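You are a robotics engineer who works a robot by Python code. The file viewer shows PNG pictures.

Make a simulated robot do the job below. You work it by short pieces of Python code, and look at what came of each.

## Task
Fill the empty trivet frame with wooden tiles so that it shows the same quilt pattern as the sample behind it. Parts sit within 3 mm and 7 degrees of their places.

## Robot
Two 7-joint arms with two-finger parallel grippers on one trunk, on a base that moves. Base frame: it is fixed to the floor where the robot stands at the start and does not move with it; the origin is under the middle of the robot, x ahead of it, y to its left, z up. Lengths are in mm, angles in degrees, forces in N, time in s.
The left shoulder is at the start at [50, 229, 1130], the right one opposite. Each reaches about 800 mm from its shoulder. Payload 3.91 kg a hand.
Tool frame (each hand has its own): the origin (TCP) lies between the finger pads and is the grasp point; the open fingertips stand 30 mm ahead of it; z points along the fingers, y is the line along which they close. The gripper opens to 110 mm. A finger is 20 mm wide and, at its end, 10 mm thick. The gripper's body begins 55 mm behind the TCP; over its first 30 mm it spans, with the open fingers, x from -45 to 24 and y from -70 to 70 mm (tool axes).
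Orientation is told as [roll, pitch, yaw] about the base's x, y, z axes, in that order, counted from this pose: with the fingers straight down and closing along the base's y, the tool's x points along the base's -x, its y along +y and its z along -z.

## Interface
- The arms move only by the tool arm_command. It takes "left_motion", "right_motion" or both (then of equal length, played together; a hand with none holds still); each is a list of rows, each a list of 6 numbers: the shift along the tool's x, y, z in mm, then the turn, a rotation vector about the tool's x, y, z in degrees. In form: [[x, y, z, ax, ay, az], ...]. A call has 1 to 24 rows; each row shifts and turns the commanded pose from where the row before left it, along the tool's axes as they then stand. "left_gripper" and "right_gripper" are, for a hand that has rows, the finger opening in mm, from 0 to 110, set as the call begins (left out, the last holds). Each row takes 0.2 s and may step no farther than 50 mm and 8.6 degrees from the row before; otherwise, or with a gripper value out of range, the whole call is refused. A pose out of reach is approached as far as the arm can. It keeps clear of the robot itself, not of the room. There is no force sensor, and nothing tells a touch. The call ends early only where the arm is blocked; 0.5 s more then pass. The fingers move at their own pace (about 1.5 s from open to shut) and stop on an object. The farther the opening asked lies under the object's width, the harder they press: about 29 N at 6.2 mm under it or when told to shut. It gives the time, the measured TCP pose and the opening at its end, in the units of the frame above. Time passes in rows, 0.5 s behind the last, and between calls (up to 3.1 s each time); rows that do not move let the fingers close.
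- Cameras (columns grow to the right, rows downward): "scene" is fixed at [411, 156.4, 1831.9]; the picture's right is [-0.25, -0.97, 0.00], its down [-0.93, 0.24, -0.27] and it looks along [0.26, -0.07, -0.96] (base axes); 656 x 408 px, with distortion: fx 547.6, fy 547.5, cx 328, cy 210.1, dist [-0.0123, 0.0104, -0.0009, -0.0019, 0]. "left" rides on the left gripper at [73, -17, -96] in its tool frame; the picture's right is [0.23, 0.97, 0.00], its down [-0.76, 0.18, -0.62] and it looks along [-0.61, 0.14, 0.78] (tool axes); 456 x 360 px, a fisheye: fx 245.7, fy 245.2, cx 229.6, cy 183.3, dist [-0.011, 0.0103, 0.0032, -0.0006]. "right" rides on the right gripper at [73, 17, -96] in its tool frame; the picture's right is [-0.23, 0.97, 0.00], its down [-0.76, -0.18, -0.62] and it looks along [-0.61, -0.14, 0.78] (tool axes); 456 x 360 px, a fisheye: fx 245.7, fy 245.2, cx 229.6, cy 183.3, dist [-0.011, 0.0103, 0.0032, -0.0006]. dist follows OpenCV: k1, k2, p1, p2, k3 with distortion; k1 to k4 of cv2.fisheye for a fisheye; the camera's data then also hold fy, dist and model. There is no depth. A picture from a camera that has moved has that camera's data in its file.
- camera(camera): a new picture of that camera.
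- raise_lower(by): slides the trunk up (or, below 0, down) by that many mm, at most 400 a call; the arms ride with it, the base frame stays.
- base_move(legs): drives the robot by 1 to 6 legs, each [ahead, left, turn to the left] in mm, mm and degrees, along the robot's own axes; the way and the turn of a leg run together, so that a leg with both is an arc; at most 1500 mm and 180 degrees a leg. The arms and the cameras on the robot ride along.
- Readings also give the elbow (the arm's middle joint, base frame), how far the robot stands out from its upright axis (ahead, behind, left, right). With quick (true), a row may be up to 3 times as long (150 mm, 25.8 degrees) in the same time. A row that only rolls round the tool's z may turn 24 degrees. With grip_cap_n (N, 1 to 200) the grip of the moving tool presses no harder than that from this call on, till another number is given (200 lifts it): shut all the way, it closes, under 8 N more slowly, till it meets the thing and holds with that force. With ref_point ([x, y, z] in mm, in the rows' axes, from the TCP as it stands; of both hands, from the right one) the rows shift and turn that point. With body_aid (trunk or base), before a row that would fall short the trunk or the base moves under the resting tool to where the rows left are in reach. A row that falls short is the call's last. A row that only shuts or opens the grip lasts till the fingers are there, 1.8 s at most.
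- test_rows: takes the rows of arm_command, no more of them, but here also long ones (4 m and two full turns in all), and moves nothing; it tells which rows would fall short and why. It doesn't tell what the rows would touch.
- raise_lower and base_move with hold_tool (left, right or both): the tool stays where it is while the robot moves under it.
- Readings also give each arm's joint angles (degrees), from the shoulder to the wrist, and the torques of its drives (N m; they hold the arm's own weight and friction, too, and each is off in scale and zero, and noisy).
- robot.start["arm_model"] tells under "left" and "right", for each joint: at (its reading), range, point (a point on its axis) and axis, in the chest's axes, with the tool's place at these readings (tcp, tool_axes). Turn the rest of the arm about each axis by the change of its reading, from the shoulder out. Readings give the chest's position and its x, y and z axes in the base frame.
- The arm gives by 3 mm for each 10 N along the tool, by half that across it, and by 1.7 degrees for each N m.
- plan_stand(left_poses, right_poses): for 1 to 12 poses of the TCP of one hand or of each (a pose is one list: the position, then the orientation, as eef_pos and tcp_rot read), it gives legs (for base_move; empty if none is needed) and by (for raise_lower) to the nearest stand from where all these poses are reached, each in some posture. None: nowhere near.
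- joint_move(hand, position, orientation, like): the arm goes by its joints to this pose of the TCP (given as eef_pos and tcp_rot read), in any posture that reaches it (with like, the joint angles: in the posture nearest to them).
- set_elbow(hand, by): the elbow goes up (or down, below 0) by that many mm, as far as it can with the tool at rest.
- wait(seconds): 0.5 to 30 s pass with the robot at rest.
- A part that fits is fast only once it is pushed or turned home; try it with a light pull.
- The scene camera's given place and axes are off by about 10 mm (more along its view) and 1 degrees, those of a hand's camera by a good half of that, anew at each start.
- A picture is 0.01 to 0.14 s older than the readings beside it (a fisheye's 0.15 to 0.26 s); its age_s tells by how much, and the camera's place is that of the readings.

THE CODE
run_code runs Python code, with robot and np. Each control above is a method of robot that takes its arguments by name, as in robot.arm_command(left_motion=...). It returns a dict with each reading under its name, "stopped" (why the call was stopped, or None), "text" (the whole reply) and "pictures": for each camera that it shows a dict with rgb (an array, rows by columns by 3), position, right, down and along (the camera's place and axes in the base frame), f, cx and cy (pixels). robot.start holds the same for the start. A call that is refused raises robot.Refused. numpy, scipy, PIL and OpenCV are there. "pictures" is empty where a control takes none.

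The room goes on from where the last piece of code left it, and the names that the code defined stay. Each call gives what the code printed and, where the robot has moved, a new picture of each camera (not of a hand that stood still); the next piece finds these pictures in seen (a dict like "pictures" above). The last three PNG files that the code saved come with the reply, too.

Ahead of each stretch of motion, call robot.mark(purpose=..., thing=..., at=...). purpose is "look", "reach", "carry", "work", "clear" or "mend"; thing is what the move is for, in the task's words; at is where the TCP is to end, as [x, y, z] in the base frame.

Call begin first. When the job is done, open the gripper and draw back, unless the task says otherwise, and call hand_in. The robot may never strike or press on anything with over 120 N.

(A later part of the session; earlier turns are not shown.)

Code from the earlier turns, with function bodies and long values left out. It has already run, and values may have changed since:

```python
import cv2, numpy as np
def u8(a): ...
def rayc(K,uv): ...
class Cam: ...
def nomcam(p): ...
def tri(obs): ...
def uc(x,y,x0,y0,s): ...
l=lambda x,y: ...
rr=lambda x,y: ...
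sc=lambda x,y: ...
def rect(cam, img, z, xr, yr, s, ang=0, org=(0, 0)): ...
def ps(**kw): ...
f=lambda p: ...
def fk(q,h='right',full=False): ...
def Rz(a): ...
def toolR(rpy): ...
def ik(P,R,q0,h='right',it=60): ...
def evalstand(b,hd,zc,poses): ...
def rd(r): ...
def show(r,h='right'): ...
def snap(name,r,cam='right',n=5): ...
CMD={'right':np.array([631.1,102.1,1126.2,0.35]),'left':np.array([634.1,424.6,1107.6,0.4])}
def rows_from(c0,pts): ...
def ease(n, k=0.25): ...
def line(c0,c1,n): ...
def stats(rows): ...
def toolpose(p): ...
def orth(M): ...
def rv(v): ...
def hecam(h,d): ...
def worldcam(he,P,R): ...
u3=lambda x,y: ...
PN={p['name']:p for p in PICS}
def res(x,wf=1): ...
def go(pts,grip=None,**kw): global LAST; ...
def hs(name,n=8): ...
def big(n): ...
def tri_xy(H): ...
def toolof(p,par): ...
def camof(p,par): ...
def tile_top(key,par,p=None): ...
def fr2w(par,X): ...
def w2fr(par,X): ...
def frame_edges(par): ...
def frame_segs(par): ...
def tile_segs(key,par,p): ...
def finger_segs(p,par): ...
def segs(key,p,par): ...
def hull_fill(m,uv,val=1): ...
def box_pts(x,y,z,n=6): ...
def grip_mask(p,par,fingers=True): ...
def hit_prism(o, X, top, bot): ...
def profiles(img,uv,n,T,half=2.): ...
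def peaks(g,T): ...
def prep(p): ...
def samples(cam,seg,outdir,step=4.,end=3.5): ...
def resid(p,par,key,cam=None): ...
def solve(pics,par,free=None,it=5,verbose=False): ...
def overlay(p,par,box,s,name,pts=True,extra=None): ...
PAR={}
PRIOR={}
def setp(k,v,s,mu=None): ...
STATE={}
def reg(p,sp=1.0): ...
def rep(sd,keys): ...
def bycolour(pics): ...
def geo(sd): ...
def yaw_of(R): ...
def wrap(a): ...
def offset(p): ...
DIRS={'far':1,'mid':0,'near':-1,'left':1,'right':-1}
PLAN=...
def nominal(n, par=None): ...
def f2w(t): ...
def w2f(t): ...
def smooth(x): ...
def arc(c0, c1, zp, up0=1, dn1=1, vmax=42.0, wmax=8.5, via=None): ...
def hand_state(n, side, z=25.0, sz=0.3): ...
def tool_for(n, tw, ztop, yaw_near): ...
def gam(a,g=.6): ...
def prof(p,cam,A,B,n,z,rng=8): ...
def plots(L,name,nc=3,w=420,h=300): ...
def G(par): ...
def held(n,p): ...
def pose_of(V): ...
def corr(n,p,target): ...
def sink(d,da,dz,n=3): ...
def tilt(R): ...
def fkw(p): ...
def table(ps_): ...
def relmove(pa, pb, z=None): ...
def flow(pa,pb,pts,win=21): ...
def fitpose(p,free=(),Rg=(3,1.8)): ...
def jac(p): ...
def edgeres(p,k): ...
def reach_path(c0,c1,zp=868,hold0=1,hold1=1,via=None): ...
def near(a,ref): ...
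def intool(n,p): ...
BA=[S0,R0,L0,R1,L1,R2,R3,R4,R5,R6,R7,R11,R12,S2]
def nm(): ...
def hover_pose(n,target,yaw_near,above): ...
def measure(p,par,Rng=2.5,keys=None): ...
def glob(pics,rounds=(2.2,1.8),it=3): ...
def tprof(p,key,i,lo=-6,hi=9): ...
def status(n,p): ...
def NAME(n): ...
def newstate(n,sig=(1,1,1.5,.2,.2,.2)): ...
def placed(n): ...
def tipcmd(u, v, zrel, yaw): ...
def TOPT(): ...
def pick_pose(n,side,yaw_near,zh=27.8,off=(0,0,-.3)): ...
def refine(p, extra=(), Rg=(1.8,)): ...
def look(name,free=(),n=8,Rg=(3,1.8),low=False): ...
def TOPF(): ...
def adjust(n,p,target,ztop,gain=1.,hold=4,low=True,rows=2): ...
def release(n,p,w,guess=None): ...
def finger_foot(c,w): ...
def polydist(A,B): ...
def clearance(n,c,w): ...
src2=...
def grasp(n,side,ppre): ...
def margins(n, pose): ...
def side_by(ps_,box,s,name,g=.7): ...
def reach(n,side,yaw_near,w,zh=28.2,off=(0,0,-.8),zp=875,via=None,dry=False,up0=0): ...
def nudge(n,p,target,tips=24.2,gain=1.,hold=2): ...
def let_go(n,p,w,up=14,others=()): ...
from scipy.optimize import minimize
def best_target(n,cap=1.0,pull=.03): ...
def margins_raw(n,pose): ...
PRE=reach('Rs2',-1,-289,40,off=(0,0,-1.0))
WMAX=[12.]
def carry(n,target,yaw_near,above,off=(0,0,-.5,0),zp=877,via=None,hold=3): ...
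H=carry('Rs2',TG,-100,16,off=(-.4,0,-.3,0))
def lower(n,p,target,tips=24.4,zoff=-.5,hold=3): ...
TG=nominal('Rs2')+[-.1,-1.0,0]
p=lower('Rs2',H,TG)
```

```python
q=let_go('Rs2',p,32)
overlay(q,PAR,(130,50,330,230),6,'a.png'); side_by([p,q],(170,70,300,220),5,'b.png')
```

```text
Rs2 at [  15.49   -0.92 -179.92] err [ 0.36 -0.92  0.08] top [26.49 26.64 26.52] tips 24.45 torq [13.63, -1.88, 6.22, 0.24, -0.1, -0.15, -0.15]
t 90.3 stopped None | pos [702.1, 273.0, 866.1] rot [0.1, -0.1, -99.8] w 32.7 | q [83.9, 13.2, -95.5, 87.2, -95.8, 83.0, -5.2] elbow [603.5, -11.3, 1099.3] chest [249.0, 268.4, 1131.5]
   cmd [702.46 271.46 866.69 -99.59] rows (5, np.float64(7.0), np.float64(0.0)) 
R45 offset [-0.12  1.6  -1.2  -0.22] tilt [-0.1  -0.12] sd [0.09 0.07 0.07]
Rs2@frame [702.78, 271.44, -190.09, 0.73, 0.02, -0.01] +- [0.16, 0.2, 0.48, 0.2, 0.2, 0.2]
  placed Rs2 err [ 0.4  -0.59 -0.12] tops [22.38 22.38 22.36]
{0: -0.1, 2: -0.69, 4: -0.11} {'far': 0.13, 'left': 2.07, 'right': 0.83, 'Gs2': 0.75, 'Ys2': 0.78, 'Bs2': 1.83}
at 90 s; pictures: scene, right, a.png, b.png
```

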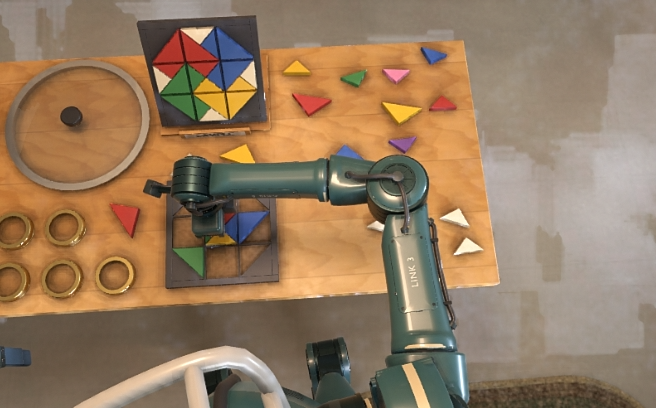

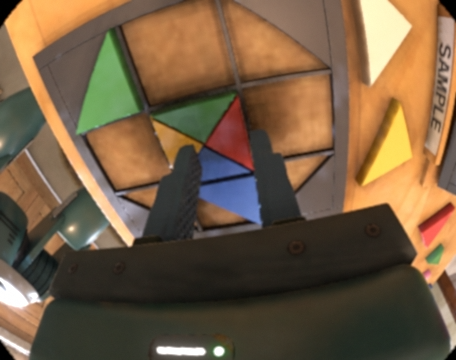

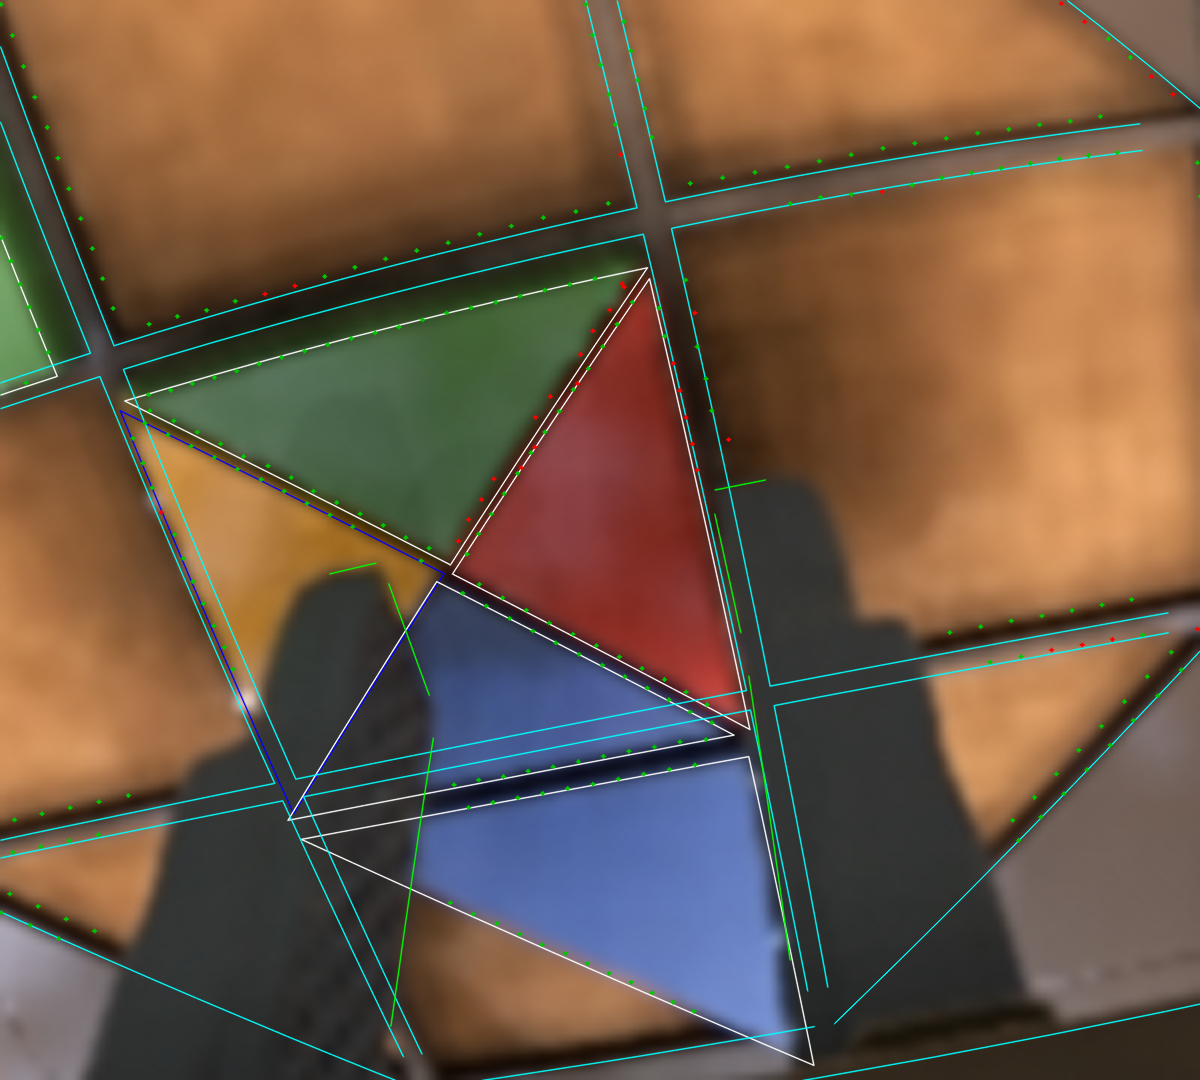

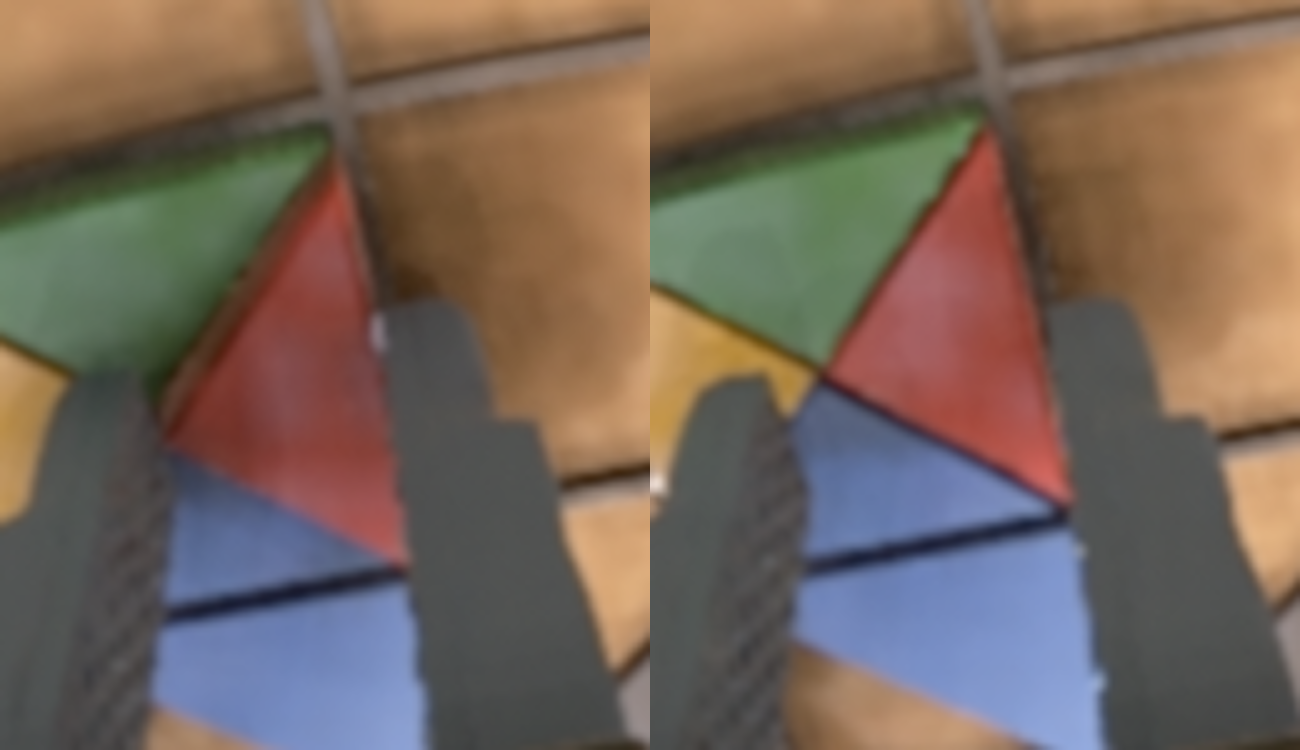

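```python
WMAX[0]=8.5
PRE=reach('Cs4',-1,-83,40,off=(0,0,-.9))
overlay(PRE,PAR,(60,0,420,240),3.3,'a.png')
```

```text
[543.7 -59.9 840.4 -81.5] ('Cs1', 40.7)
16 every row is in reach
t 93.6 stopped None | pos [542.0, -59.5, 839.8] rot [0.0, -0.2, -81.6] w 40.2 | q [78.2, 85.6, -101.1, 133.2, -107.0, 74.2, -48.0] elbow [343.1, -267.8, 1117.9] chest [249.0, 268.4, 1131.5]
   cmd [543.68 -59.88 840.42 -81.52] rows (16, np.float64(40.5), np.float64(2.0)) 
R46 offset [-0.9   0.96 -1.19 -0.03] tilt [-0.29 -0.13] sd [0.13 0.19 0.24]
Cs4@table [543.25, -59.92, -171.32] +- [0.09, 0.16, 0.33]
[[ -0.96 -14.01  27.9 ]
 [-29.4   14.66  28.09]
 [ 27.7   14.43  27.78]] {0: -0.04, 2: -1.32, 4: 0.12, 5: -0.58}
at 94 s; pictures: scene, right, a.png
```

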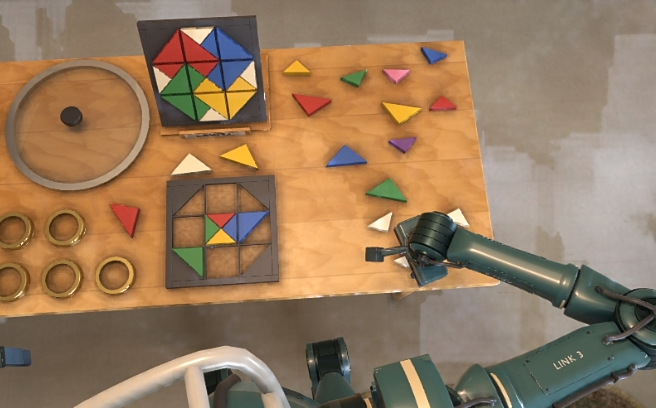

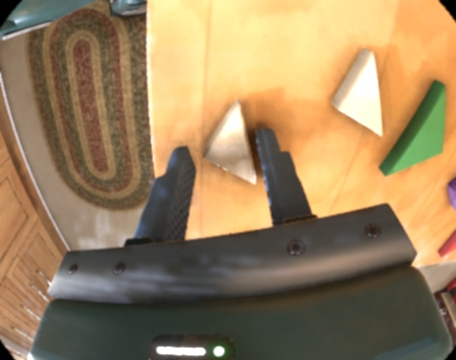

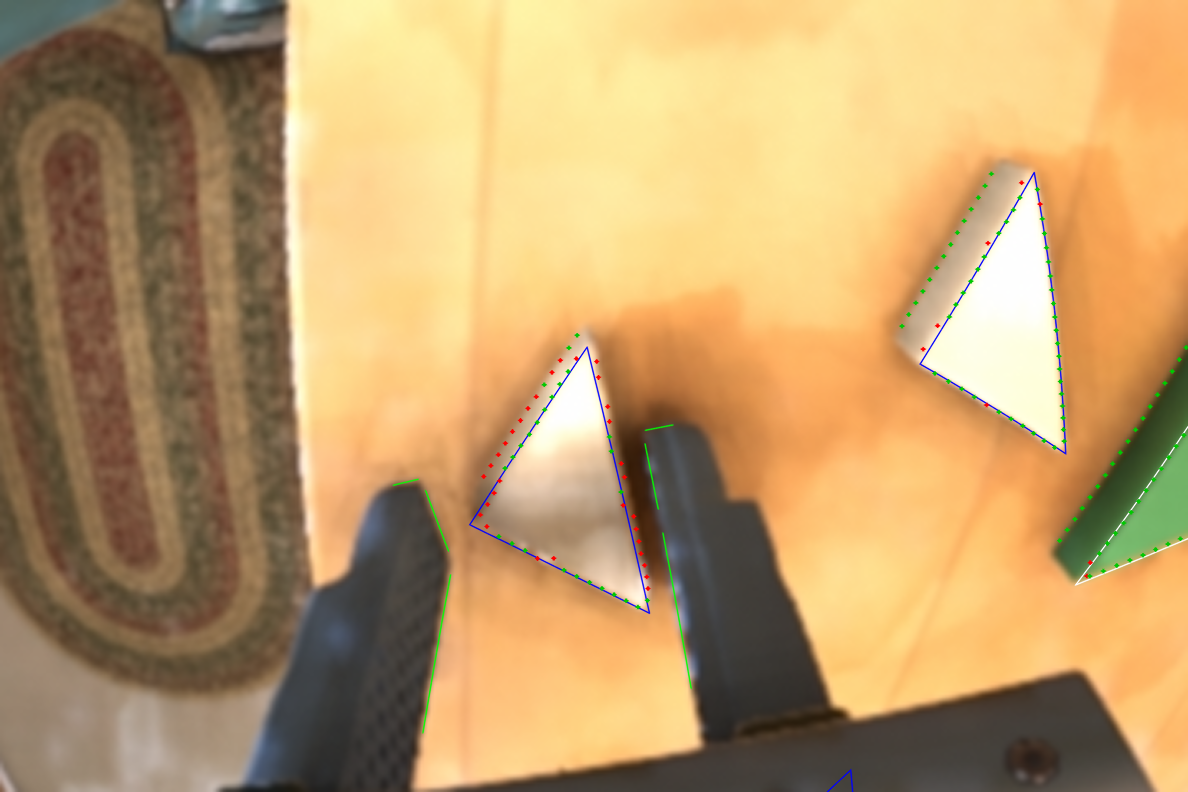

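```python
p=grasp('Cs4',-1,PRE)
H=carry('Cs4',nominal('Cs4')+[0,-.6,0],-10,10,off=(0,.3,-.3,0),zp=878)
for m in ('Bs2','Ys2','Gs2','Rs2','GL2'): placed(m)
overlay(H,PAR,(100,0,400,230),4,'a.png')
```

```text
t 95.0 stopped None | pos [542.1, -59.6, 839.9] rot [0.0, -0.2, -81.6] w 28.1 | q [78.2, 85.6, -101.1, 133.2, -107.0, 74.2, -48.0] elbow [343.1, -267.8, 1117.9] chest [249.0, 268.4, 1131.5]
   cmd [543.68 -59.88 840.42 -81.52] rows (1, np.float64(0.0), np.float64(0.0)) 
R47 offset [-0.95  1.04 -0.74 -0.07] tilt [-0.27 -0.16] sd [0.22 0.26 0.37]
  in hand [-0.43 -0.42 28.36] {0: -0.02, 2: -0.09, 4: 0.04, 5: -0.11}
16 every row is in reach
t 98.9 stopped None | pos [699.6, 351.6, 858.7] rot [-0.2, -0.2, -10.2] w 28.1 | q [84.1, -1.4, -97.1, 73.3, -93.8, 81.9, -94.1] elbow [608.7, 70.7, 1092.9] chest [248.9, 269.1, 1127.8]
   cmd [700.63 351.12 858.98  -9.96] rows (19, np.float64(39.7), np.float64(6.5)) 
R48 offset [-0.77 -0.06 -0.27 -0.16] tilt [-0.21 -0.11] sd [0.11 0.08 0.11]
Cs4 at [ -0.76  76.83 -90.04] err [-0.76 -1.3  -0.04] top [32.5  32.49 32.32] tips 30.84 torq [13.96, -2.03, 6.12, 0.43, 0.06, -0.1, -0.11]
{0: 0.01, 2: 0.76, 4: -0.14} [-0.26, -0.35, 28.39, -89.88, 0.0, -0.02, 0.04]
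  placed Bs2 err [-0.8  -0.35  0.02] tops [22.2  22.13 22.14]
  placed Ys2 err [ 1.03 -0.39 -0.09] tops [22.02 21.95 21.96]
  placed Gs2 err [ 1.26 -0.29 -0.01] tops [22.14 22.16 22.19]
  placed Rs2 err [ 0.15 -0.73 -0.48] tops [22.16 22.12 22.15]
  placed GL2 err [0.24 0.61 0.  ] tops [22.55 22.33 22.42]
at 99 s; pictures: scene, right, a.png
```

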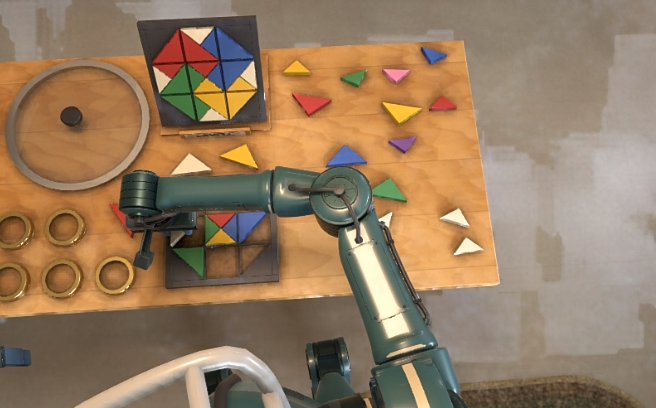

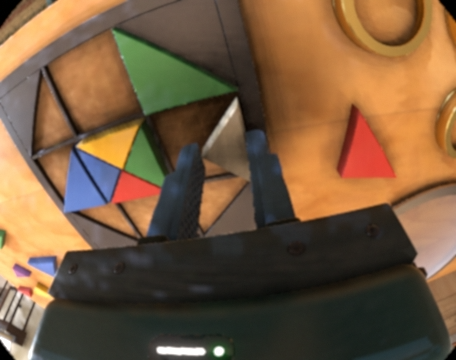

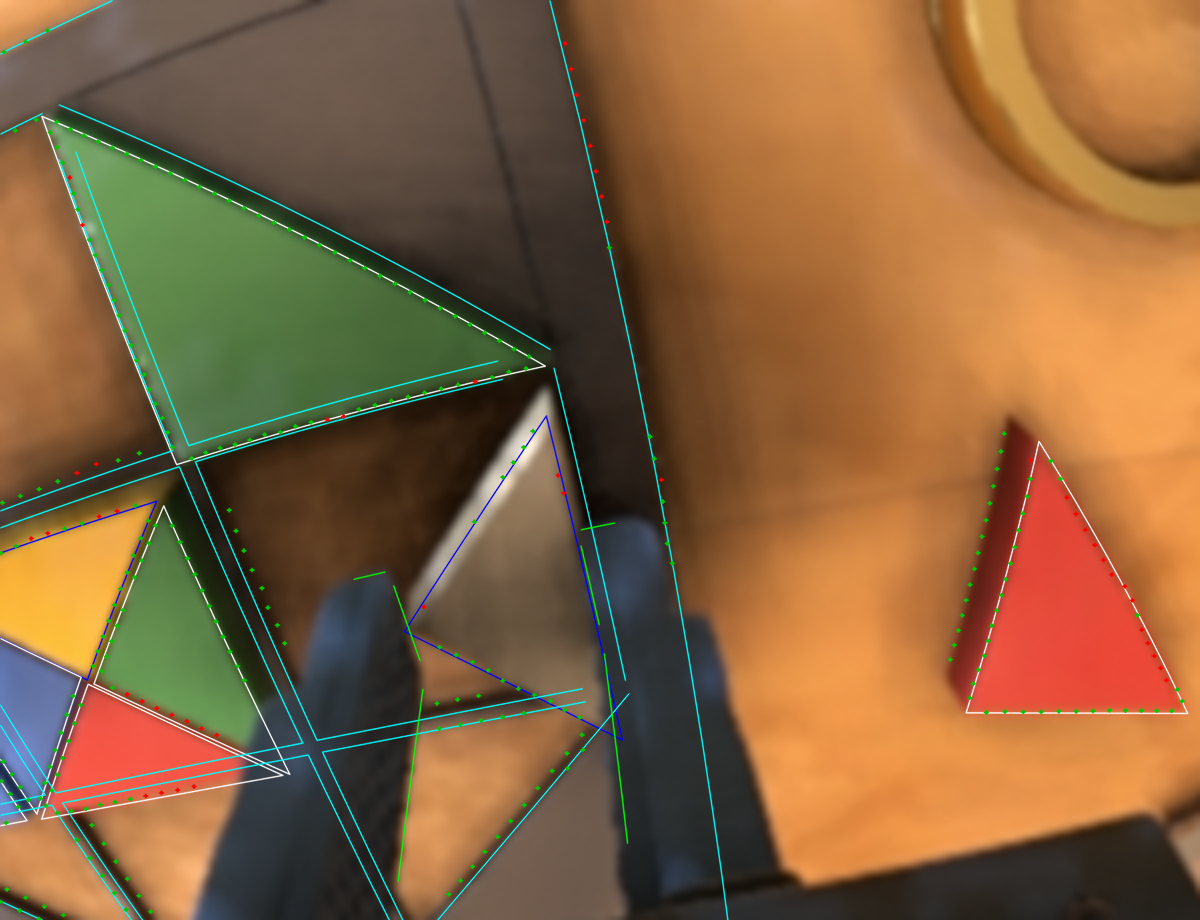

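```python
def set_down(n,p,entry,final,top=22.8,zoff=-.5):
    de,da,zt_,cur=corr(n,p,entry); df,_,_,_=corr(n,p,final); dz=top-zt_+(offset(p)[2]-zoff)*.9; c=CMD['right']
    pts=[c+np.r_[de*.8,dz*.12,da],c+np.r_[de,dz*.45,da],c+np.r_[de,dz*.8,da],c+np.r_[(de+df)/2,dz*.95,da],c+np.r_[df,dz,da]]; pts+=[pts[-1]]*3
    go(pts); q=look(nm(),low=True); cur,_,_=status(n,q); print(edgeres(q,STATE[n]),margins(n,cur)); return q
N=nominal('Cs4'); p=set_down('Cs4',H,N+[.15,-.6,0],N+[.15,.9,0])
side_by([H,p],(170,70,300,220),5,'b.png')
```

```text
t 100.6 stopped None | pos [700.9, 352.4, 850.5] rot [-0.5, 0.0, -10.0] w 28.3 | q [83.2, -2.1, -97.7, 72.0, -94.3, 81.2, -94.6] elbow [603.9, 72.0, 1087.3] chest [248.8, 268.9, 1127.8]
   cmd [701.9  353.13 849.55  -9.92] rows (8, np.float64(3.3), np.float64(0.0)) 
R49 offset [-0.97 -0.42  0.38 -0.16] tilt [-0.35  0.01] sd [0.1  0.08 0.1 ]
Cs4 at [-1.000e-02  7.855e+01 -9.004e+01] err [-0.01  0.42 -0.04] top [23.77 23.64 23.55] tips 22.06 torq [13.58, -3.54, 6.38, 0.34, 0.1, -0.62, -0.1]
{0: -0.01, 2: -1.45, 4: 0.02} {'far': 1.45, 'near': 1.45, 'left': 0.16}
at 101 s; pictures: scene, right, b.png
```

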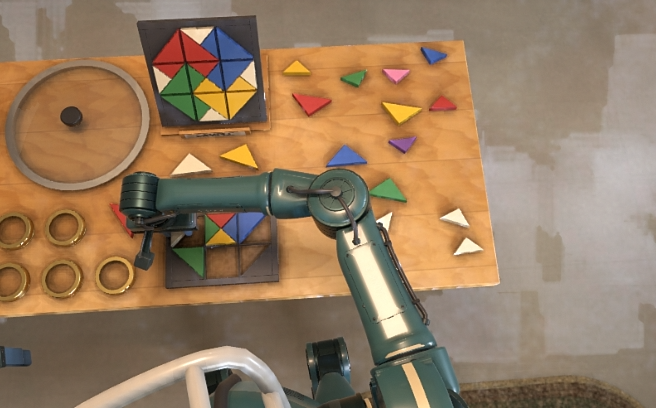

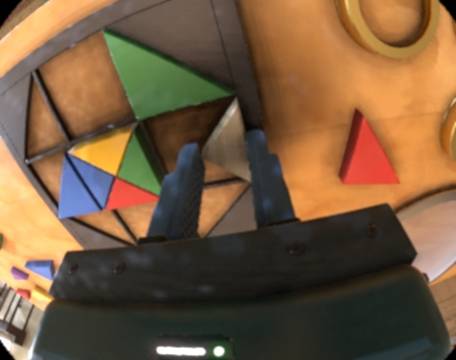

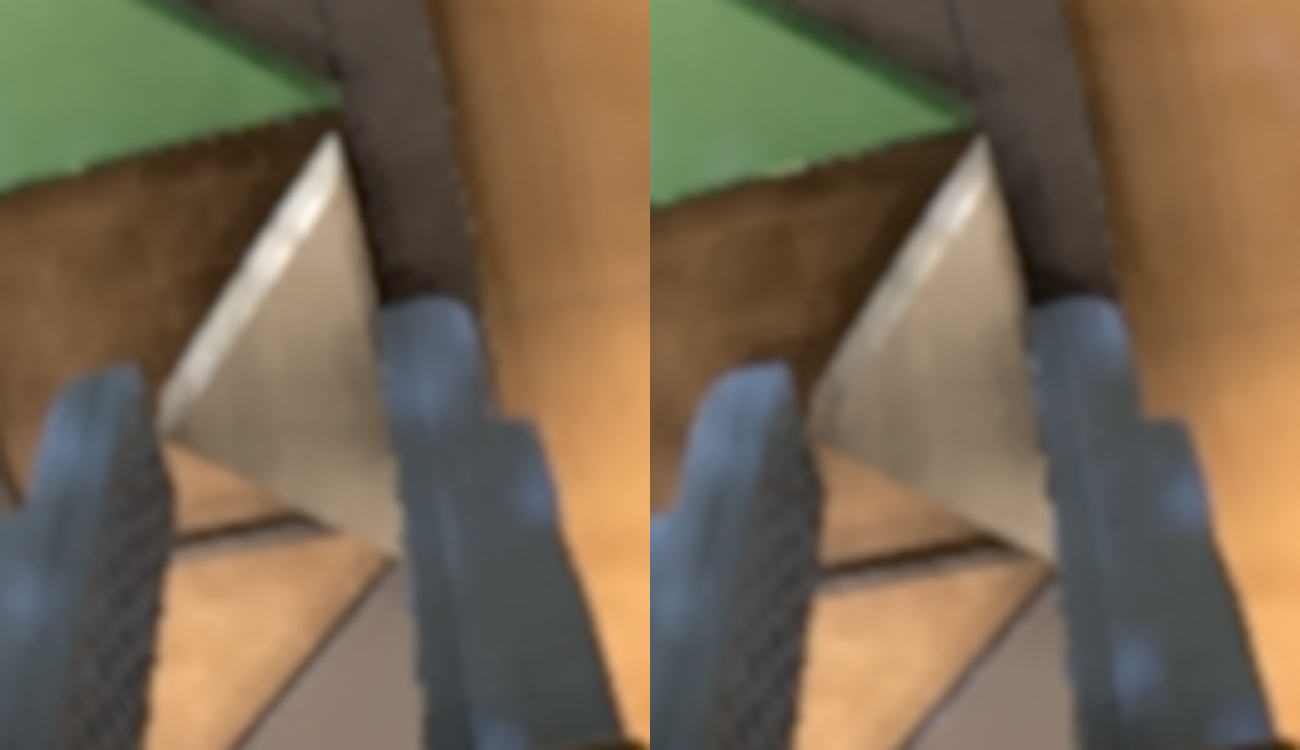

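```python
q=let_go('Cs4',p,32.5)
overlay(q,PAR,(130,50,330,230),5,'b.png')
PRE=reach('GL1',1,-115,53,off=(-.5,0,-1.0))
overlay(PRE,PAR,(60,0,420,240),3,'a.png')
```

```text
Cs4 at [-1.000e-02  7.855e+01 -9.004e+01] err [-0.01  0.42 -0.04] top [23.77 23.64 23.55] tips 22.06 torq [13.58, -3.54, 6.38, 0.34, 0.1, -0.62, -0.1]
t 102.2 stopped None | pos [702.8, 352.2, 864.1] rot [0.1, -0.1, -10.1] w 32.3 | q [84.5, -1.4, -96.7, 73.2, -93.6, 82.0, -94.3] elbow [608.3, 69.8, 1093.7] chest [248.9, 269.0, 1127.8]
   cmd [701.9  353.13 863.55  -9.92] rows (5, np.float64(7.0), np.float64(0.0)) 
R50 offset [-0.67 -0.8  -1.36 -0.16] tilt [ 0.13 -0.22] sd [0.11 0.08 0.11]
Cs4@frame [699.49, 350.78, -99.67, 0.69, 0.01, 0.0] +- [0.23, 0.18, 0.5, 0.2, 0.2, 0.2]
  placed Cs4 err [-1.44 -1.14  0.29] tops [22.34 22.34 22.34]
{0: 0.09, 4: -0.02} {'far': 2.96, 'near': -0.06, 'left': 1.59}
[ 696.9  -58.3  840.5 -114.8] ('Cs1', 12.7)
20 every row is in reach
t 106.3 stopped None | pos [695.5, -59.1, 837.9] rot [0.0, 0.1, -115.0] w 53.2 | q [80.8, 63.3, -96.7, 100.9, -97.2, 76.1, -25.9] elbow [457.9, -228.3, 1102.1] chest [248.7, 268.5, 1130.9]
   cmd [ 696.89  -58.35  840.52 -114.84] rows (20, np.float64(31.5), np.float64(8.0)) 
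R51 offset [-0.67 -1.03 -2.68 -0.09] tilt [-0.1  -0.29] sd [0.12 0.13 0.14]
GL1@table [695.97, -58.23, -24.81] +- [0.06, 0.1, 0.14]
[[  0.96  19.63  26.63]
 [ 41.85 -21.43  26.43]
 [-40.1  -21.26  26.38]] {0: 0.95, 1: -0.59, 2: -0.2, 4: -0.4}
at 106 s; pictures: scene, right, b.png, a.png
```

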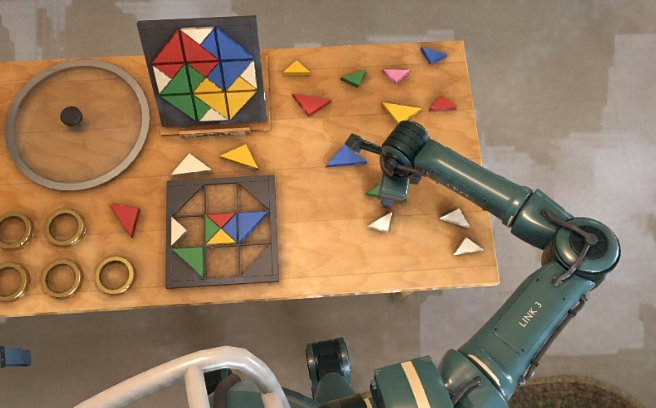

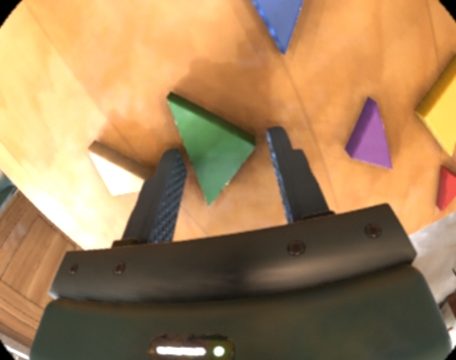

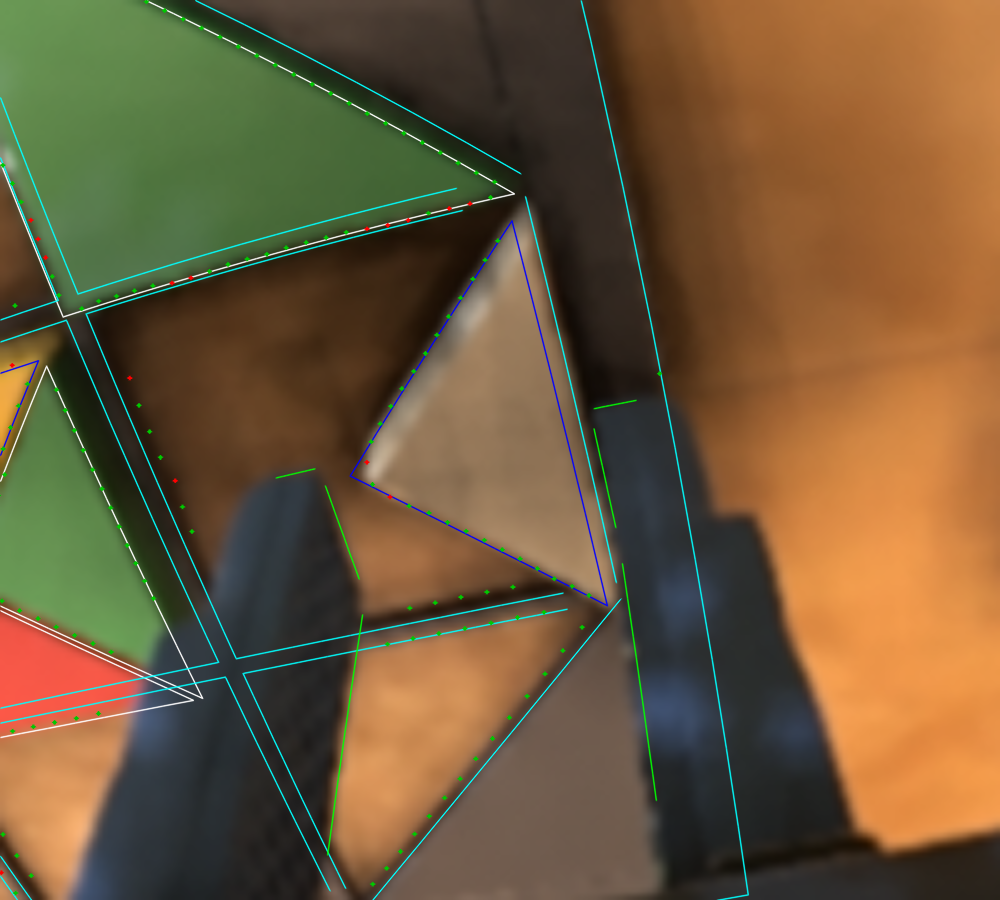

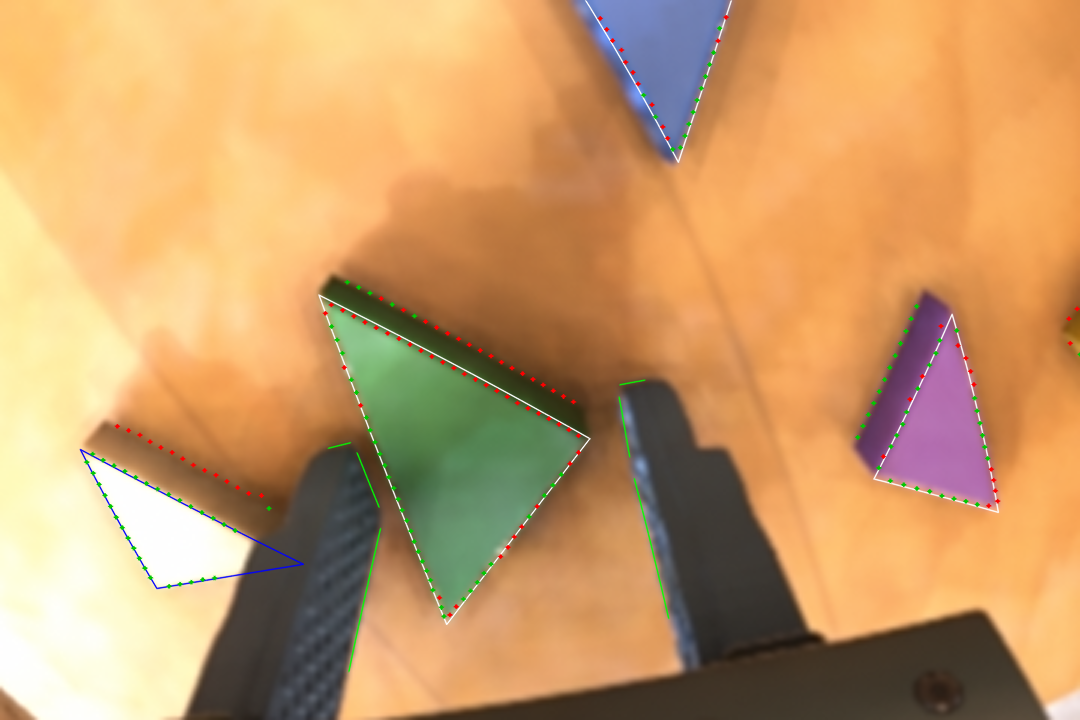

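```python
src2=src2.replace("def edge(key,idx,s,u,nn,ok,mode,sig,din=2.5,dout=2.5):","def edge(key,idx,s,u,nn,ok,mode,sig,din=2.5,dout=2.5,tmax=9):").replace("k=(np.abs(t)<=Rng)&(h>gm)\n                    if not k.any(): res=None; break","k=(np.abs(t)<=Rng)&(h>gm)&(t<tmax)\n                    if not k.any(): res=None; break")
src2=src2.replace("else: edge(key,2*i,s,u,nn,ok,'shade',.3+.25*(w<3.5),2.5,np.clip(w*.4,1.2,2.2))","""else:
                        edge(key,2*i,s,u,nn,ok,'shade',.4+.25*(w<3.5)+.3*(key[0] in 'CY'),2.5,np.clip(w*.4,1.2,2.2),tmax=max(1.,.4*wm))
                        sm=samples(cam,S[2*i+1],n3,end=6)
                        if sm and wm>3.2:
                            s,X,u,nn=sm; ok=okay(X,u,nn,key,(-1.5,0,2.5,4)); g=G(par)
                            for o in (-1.5,0,2,4):
                                F=np.abs(w2fr(par,cam.onz(u+o*nn,g['zt']+g['hr']))[:,:2]); ok&=~((F.max(1)>92.5)|(F.sum(1)>125)|(np.abs(F-31.5).min(1)<2))
                            edge(key,2*i+1,s,u,nn,ok,'foot',.4,min(2.2,wm/2),2.5)""")
exec(src2)
def let_go(n,p,w,up=14,others=()):
    cur,top,tip=status(n,p); key=n+'@frame'
    for m in others: newstate(m,(.35,.35,.7,.12,.12,.12))
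    setp(key,np.r_[f2w(cur),22.3-G(PAR)['hf']-G(PAR)['th'],0,0],[.8,.8,1.,.2,.2,.2]); STATE[n]=key
    c=CMD['right'].copy(); robot.mark(purpose='clear',thing=NAME(n),at=[float(x) for x in c[:3]+[0,0,up]])
    go([c,c,c+[0,0,up*.3,0],c+[0,0,up*.8,0],c+[0,0,up,0]],grip=w)
    q=look(nm(),free=[key],Rg=(2.5,1.8)); placed(n)
    for m in others: placed(m)
    print(edgeres(q,key) if key in q['meas'] else 'unseen',margins(n,w2f(PAR[key]))); return q
setp('Cs4@frame',np.r_[f2w(nominal('Cs4')+[0,.42,0]),PRIOR['Cs4@frame'][0][3],0,0],[.8,.8,1.,.2,.2,.2]); refine(PN['R50'],Rg=(1.8,1.8)); placed('Cs4'); print(edgeres(PN['R50'],'Cs4@frame'))
def grasp(n,side,ppre,zh=28.1):
    V=intool(n,ppre); z0=V[:,2].mean(); x0=V[0,0]; c=CMD['right'].copy(); dz=zh-z0-.15
    if abs(dz)>.7: c[2]+=dz; r=go([c,c],grip=0,grip_cap_n=8); z0+=dz
    else: r=go([c],grip=0,grip_cap_n=8)
    if r['right_grip_width']>(41.6 if big(n) else 29.1): r=go([c])
    w=r['right_grip_width']; assert (40<w<41.7) if big(n) else (27.5<w<29.2), 'width %s'%w
    k=n+'@table2'; setp(k,PAR[STATE[n]].copy(),[1.5,1.5,2]); STATE[n]=k
    P,R=toolof(ppre,PAR); PAR[k][:2]=(P+R@[x0,-.3,z0])[:2]; PAR[k][2]=yaw_of(R)+90*side; PRIOR[k]=(PAR[k].copy(),np.array([1,1,1.]))
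    p=look(nm(),Rg=(2.5,1.8)); V=intool(n,p); m=(V[1]+V[2])/2; c=(m+V[0])/2; print('  in hand',c.round(2),edgeres(p,k))
    key=n+'@hand'; STATE[n]=key
    setp(key,[c[0],-.28,c[2],90*side,0,0,0],[.3,.14,.25,.25,.25,.25,.3]); return p
p=grasp('GL1',1,PRE)
overlay(p,PAR,(130,50,330,230),5,'a.png')
```

```text
placed Cs4 err [-0.36  0.33 -0.74] tops [22.39 22.36 22.38]
{0: -0.15, 2: -0.6, 4: 0.89, 5: -0.46}
t 107.2 stopped None | pos [695.2, -58.8, 839.7] rot [0.1, 0.1, -114.9] w 41.4 | q [81.0, 63.3, -96.6, 101.0, -97.1, 76.3, -25.9] elbow [457.9, -228.3, 1102.1] chest [248.6, 268.5, 1130.9]
   cmd [ 696.89  -58.35  841.99 -114.84] rows (2, np.float64(1.5), np.float64(0.0)) 
R52 offset [-0.61 -0.75 -2.49 -0.05] tilt [-0.02 -0.29] sd [0.13 0.15 0.15]
  in hand [ 0.11 -0.93 28.17] {0: 0.14, 1: -2.14, 2: -0.47, 4: -0.04}
at 107 s; pictures: scene, right, a.png
```

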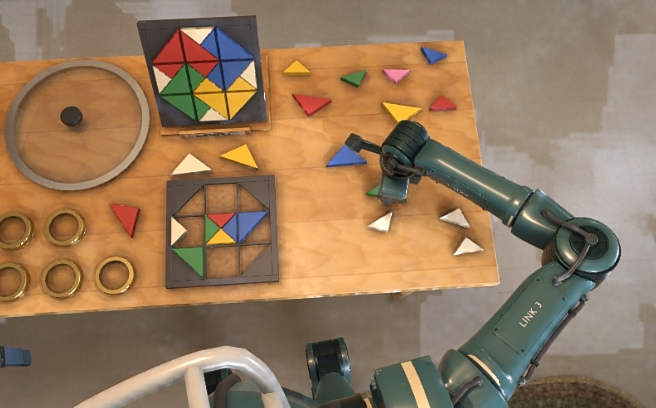

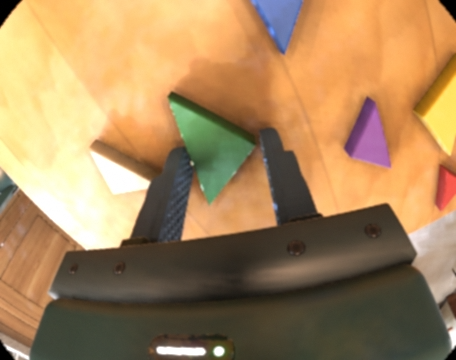

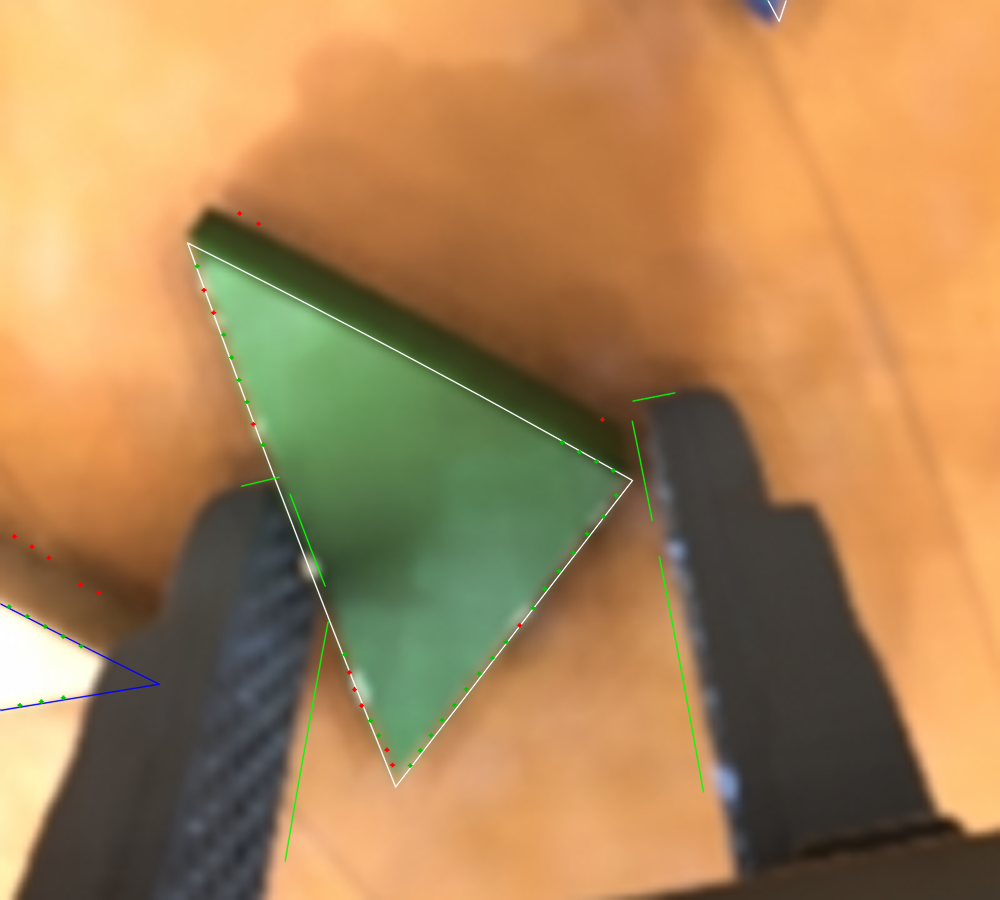

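```python
src2=src2.replace("edge(key,2*i,s,u,nn,ok,'shade',.4+.4*(key[0] in 'CY'),2.5","edge(key,2*i,s,u,nn,ok,'shade',.6+.3*(key[0] in 'CY'),2.5").replace("edge(key,2*i+1,s,u,nn,ok,'foot',.3,min(2.2,wm/2),2.5)","edge(key,2*i+1,s,u,nn,ok,'foot',.45,min(2.2,wm/2),2.5)"); exec(src2)
BA.remove(p) if False else None
BA[:]=[b for b in BA if b is not p]
STATE['GL1']='GL1@table'
def let_go(n,p,w,up=14,others=()):
    cur,top,tip=status(n,p); key=n+'@frame'
    for m in others: newstate(m,(.35,.35,.7,.12,.12,.12))
    setp(key,np.r_[f2w(cur),22.3-G(PAR)['hf']-G(PAR)['th'],0,0],[.8,.8,1.,.2,.2,.2]); STATE[n]=key
    c=CMD['right'].copy(); robot.mark(purpose='clear',thing=NAME(n),at=[float(x) for x in c[:3]+[0,0,up]])
    go([c,c,c,c+[0,0,up*.3,0],c+[0,0,up*.8,0],c+[0,0,up,0]],grip=w)
    q=look(nm(),free=[key],Rg=(2.5,1.8)); placed(n)
    for m in others: placed(m)
    print(edgeres(q,key) if key in q['meas'] else 'unseen',margins(n,w2f(PAR[key]))); return q
def grasp(n,side,ppre,zh=28.1,adj=True):
    V=intool(n,ppre); z0=V[:,2].mean(); x0=V[0,0]; c=CMD['right'].copy(); dz=zh-z0-.15
    if adj and abs(dz)>.7: c[2]+=dz; r=go([c]*6,grip=0,grip_cap_n=8); z0+=dz
    else: r=go([c],grip=0,grip_cap_n=8)
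    if r['right_grip_width']>(41.2 if big(n) else 28.7): r=go([c])
    w=r['right_grip_width']; assert (40<w<41.5) if big(n) else (27.5<w<29.), 'width %s'%w
    k=n+'@table2'; setp(k,PAR[STATE[n]].copy(),[1.5,1.5,2]); STATE[n]=k
    P,R=toolof(ppre,PAR); PAR[k][:2]=(P+R@[x0,-.3,z0])[:2]; PAR[k][2]=yaw_of(R)+90*side; PRIOR[k]=(PAR[k].copy(),np.array([.7,.7,.7]))
    p=look(nm(),Rg=(2.5,1.8)); V=intool(n,p); m=(V[1]+V[2])/2; c=(m+V[0])/2; print('  in hand',c.round(2),edgeres(p,k))
    key=n+'@hand'; STATE[n]=key
    setp(key,[c[0],-.28,c[2],90*side,0,0,0],[.3,.14,.25,.25,.25,.25,.3]); return p
p=grasp('GL1',1,PRE,adj=False)
overlay(p,PAR,(130,50,330,230),5,'a.png')
```

```text
t 107.5 stopped None | pos [695.2, -58.8, 839.7] rot [0.1, 0.1, -114.9] w 40.7 | q [81.0, 63.3, -96.6, 101.0, -97.1, 76.3, -25.9] elbow [457.9, -228.3, 1102.1] chest [248.7, 268.5, 1130.9]
   cmd [ 696.89  -58.35  841.99 -114.84] rows (1, np.float64(0.0), np.float64(0.0)) 
R53 offset [-0.62 -0.69 -2.5  -0.06] tilt [-0.04 -0.28] sd [0.13 0.16 0.17]
  in hand [ 0.04 -0.16 28.17] {0: 0.17, 1: -0.11, 2: -0.09, 4: -0.05}
at 108 s; pictures: scene, a.png
```

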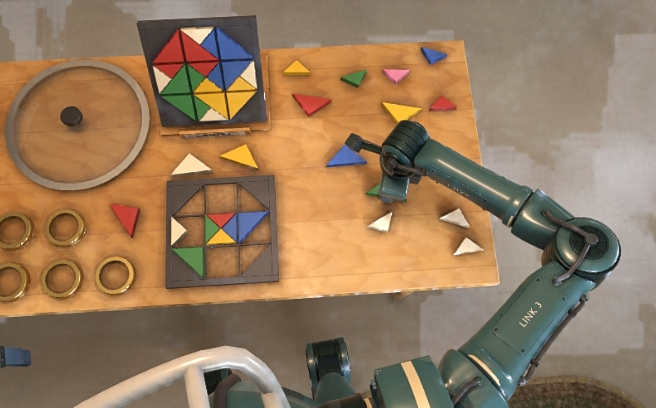

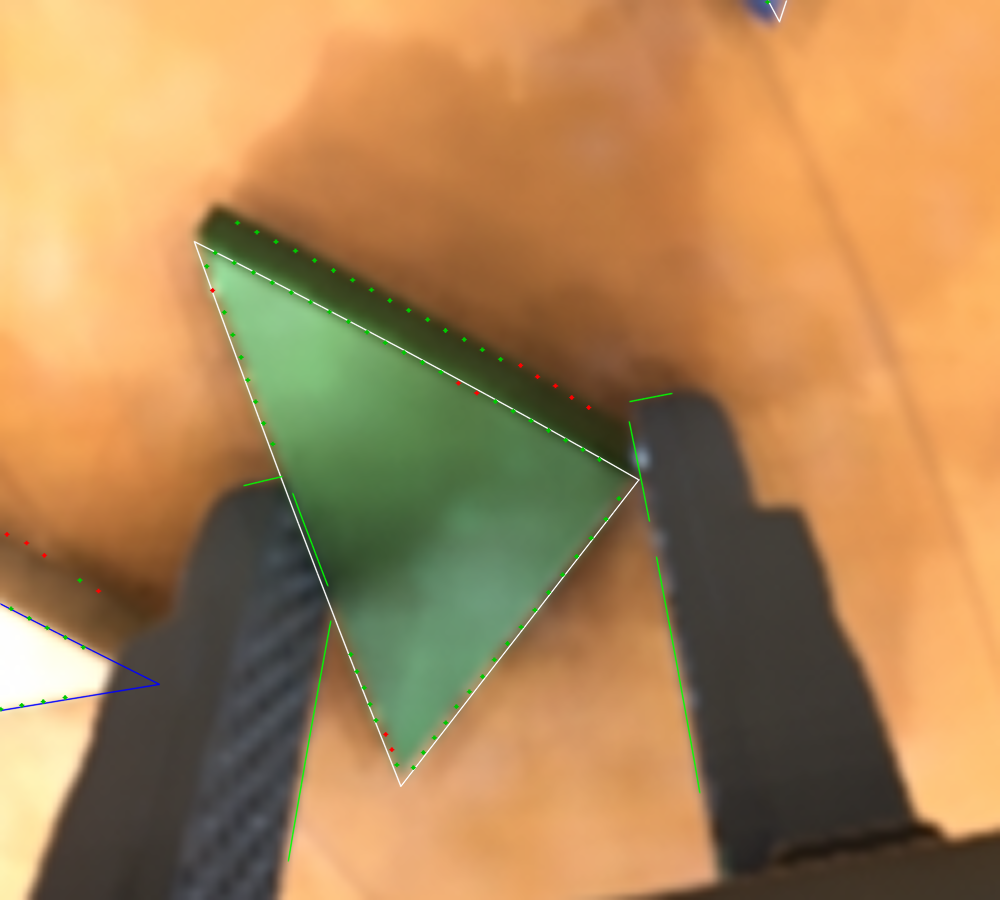

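```python
H=carry('GL1',nominal('GL1'),-235,16,off=(.6,-1.0,-.4,-.15),zp=878)
for m in ('Cs4','Gs2','GL2'): placed(m)
TG=best_target('GL1'); print((TG-nominal('GL1')).round(2),margins('GL1',TG),margins('GL1',nominal('GL1')))
overlay(H,PAR,(100,0,400,230),4,'a.png')
```

```text
20 every row is in reach
t 112.2 stopped None | pos [681.1, 324.5, 863.1] rot [-0.1, -0.1, 125.1] w 40.7 | q [80.6, 5.2, -92.5, 83.8, -98.9, 85.6, 134.4] elbow [606.2, 32.7, 1077.1] chest [249.1, 269.6, 1131.4]
   cmd [ 680.36  325.53  864.89 -234.81] rows (23, np.float64(25.5), np.float64(8.0)) 
R54 offset [ 1.4  -2.68 -1.66 -0.14] tilt [0.13 0.05] sd [0.09 0.09 0.09]
GL1 at [ -13.9    46.39 -135.14] err [ 1.01 -1.7  -0.14] top [37.07 36.9  37.17] tips 35.37 torq [13.82, -1.87, 6.37, 0.88, 0.02, -0.09, -0.16]
{1: -0.45, 2: 0.14, 4: -0.15} [0.23, -0.11, 28.32, 89.86, -0.07, -0.05, 0.2]
  placed Cs4 err [-0.13  0.24 -0.54] tops [22.27 22.23 22.24]
  placed Gs2 err [ 1.09 -0.28  0.16] tops [21.94 21.98 22.02]
  placed GL2 err [ 0.3   0.62 -0.01] tops [22.61 22.43 22.44]
[ 0.25  0.25 -0.  ] {'far': 1.2, 'near': 0.85, 'left': 1.19, 'right': 0.85, 'Cs4': 0.82} {'far': 1.45, 'near': 0.6, 'left': 1.45, 'right': 0.6, 'Cs4': 1.18}
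at 112 s; pictures: scene, right, a.png
```

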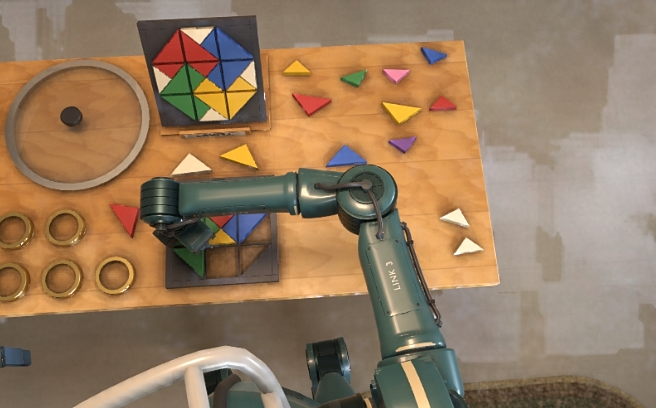

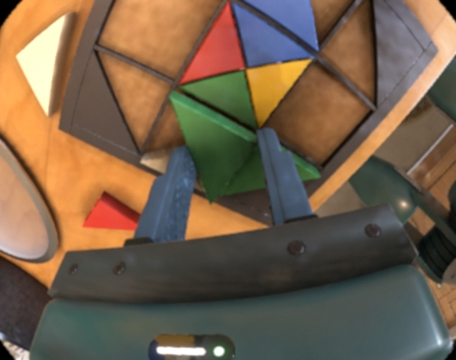

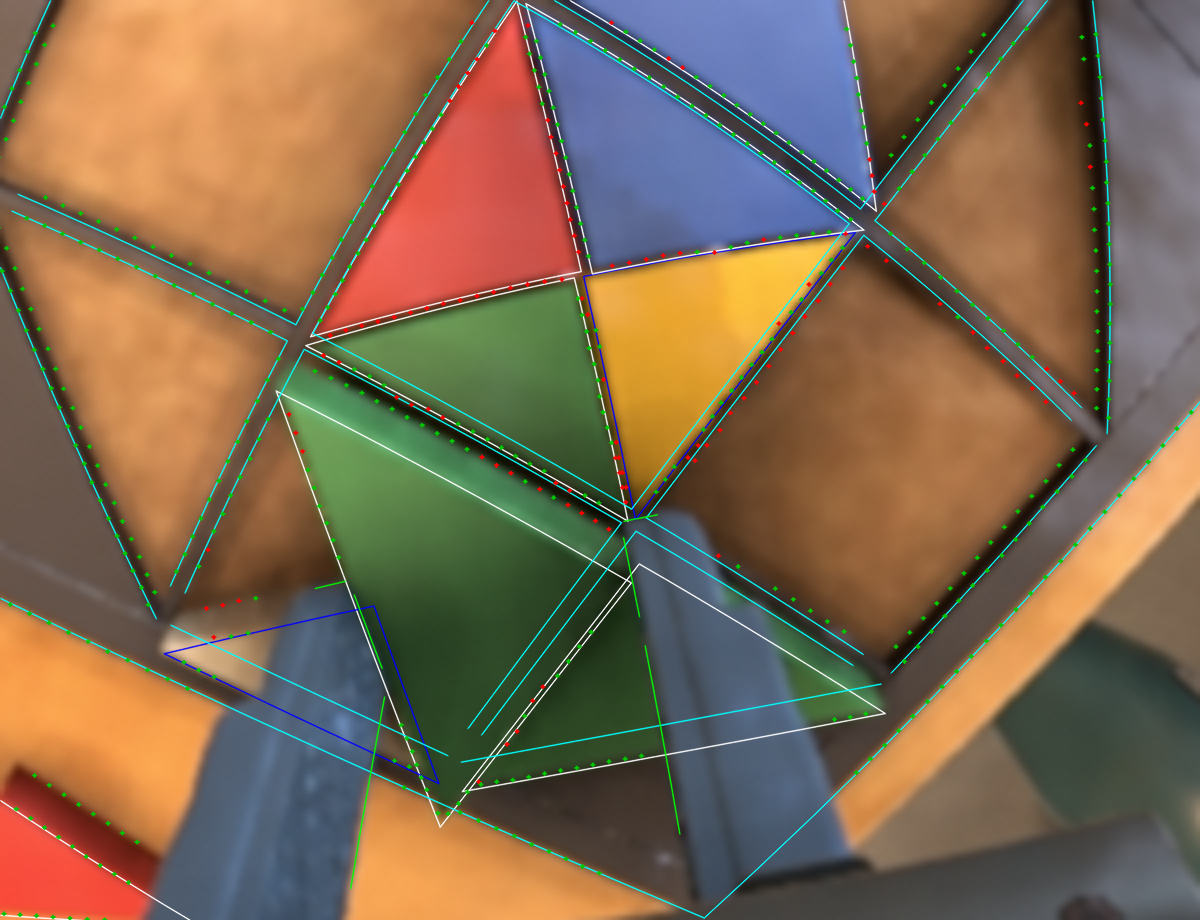

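```python
def lower(n,p,target,tips=24.4,zoff=-.6,hold=3,slack=.25):
    d,da,zt_,cur=corr(n,p,target); P,R=toolof(p,PAR); tip=w2fr(PAR,P+30*R[:,2])[0,2]
    d=d+slack*np.clip(d/.6,-1,1); dz=tips-tip+(offset(p)[2]-zoff)*.8
    pts=sink(d,da,dz,4); pts+=[pts[-1]]*hold
    go(pts); q=look(nm(),low=True); cur,_,_=status(n,q); print(edgeres(q,STATE[n]),margins(n,cur)); return q
TG=nominal('GL1')+[.15,.15,0]
p=lower('GL1',H,TG)
side_by([H,p],(150,70,300,220),4.5,'b.png')
```

```text
t 113.7 stopped None | pos [679.6, 327.9, 850.5] rot [-0.1, 0.0, 125.1] w 40.7 | q [79.6, 4.5, -93.4, 82.9, -99.8, 84.6, 134.5] elbow [608.5, 37.2, 1071.8] chest [249.1, 269.6, 1131.4]
   cmd [ 679.61  327.75  853.08 -234.68] rows (7, np.float64(4.7), np.float64(0.1)) 
R55 offset [ 1.05 -1.81 -1.42 -0.29] tilt [0.11 0.03] sd [0.07 0.07 0.08]
GL1 at [ -15.63   49.2  -135.18] err [-0.72  1.12 -0.18] top [25.46 25.26 25.58] tips 23.79 torq [13.12, -2.75, 6.16, 1.39, 0.18, -0.09, -0.11]
{0: -1.34, 2: 0.26, 4: -0.2} {'far': 2.21, 'near': -0.17, 'left': 0.28, 'right': 1.58, 'Cs4': 0.99}
at 114 s; pictures: scene, right, b.png
```

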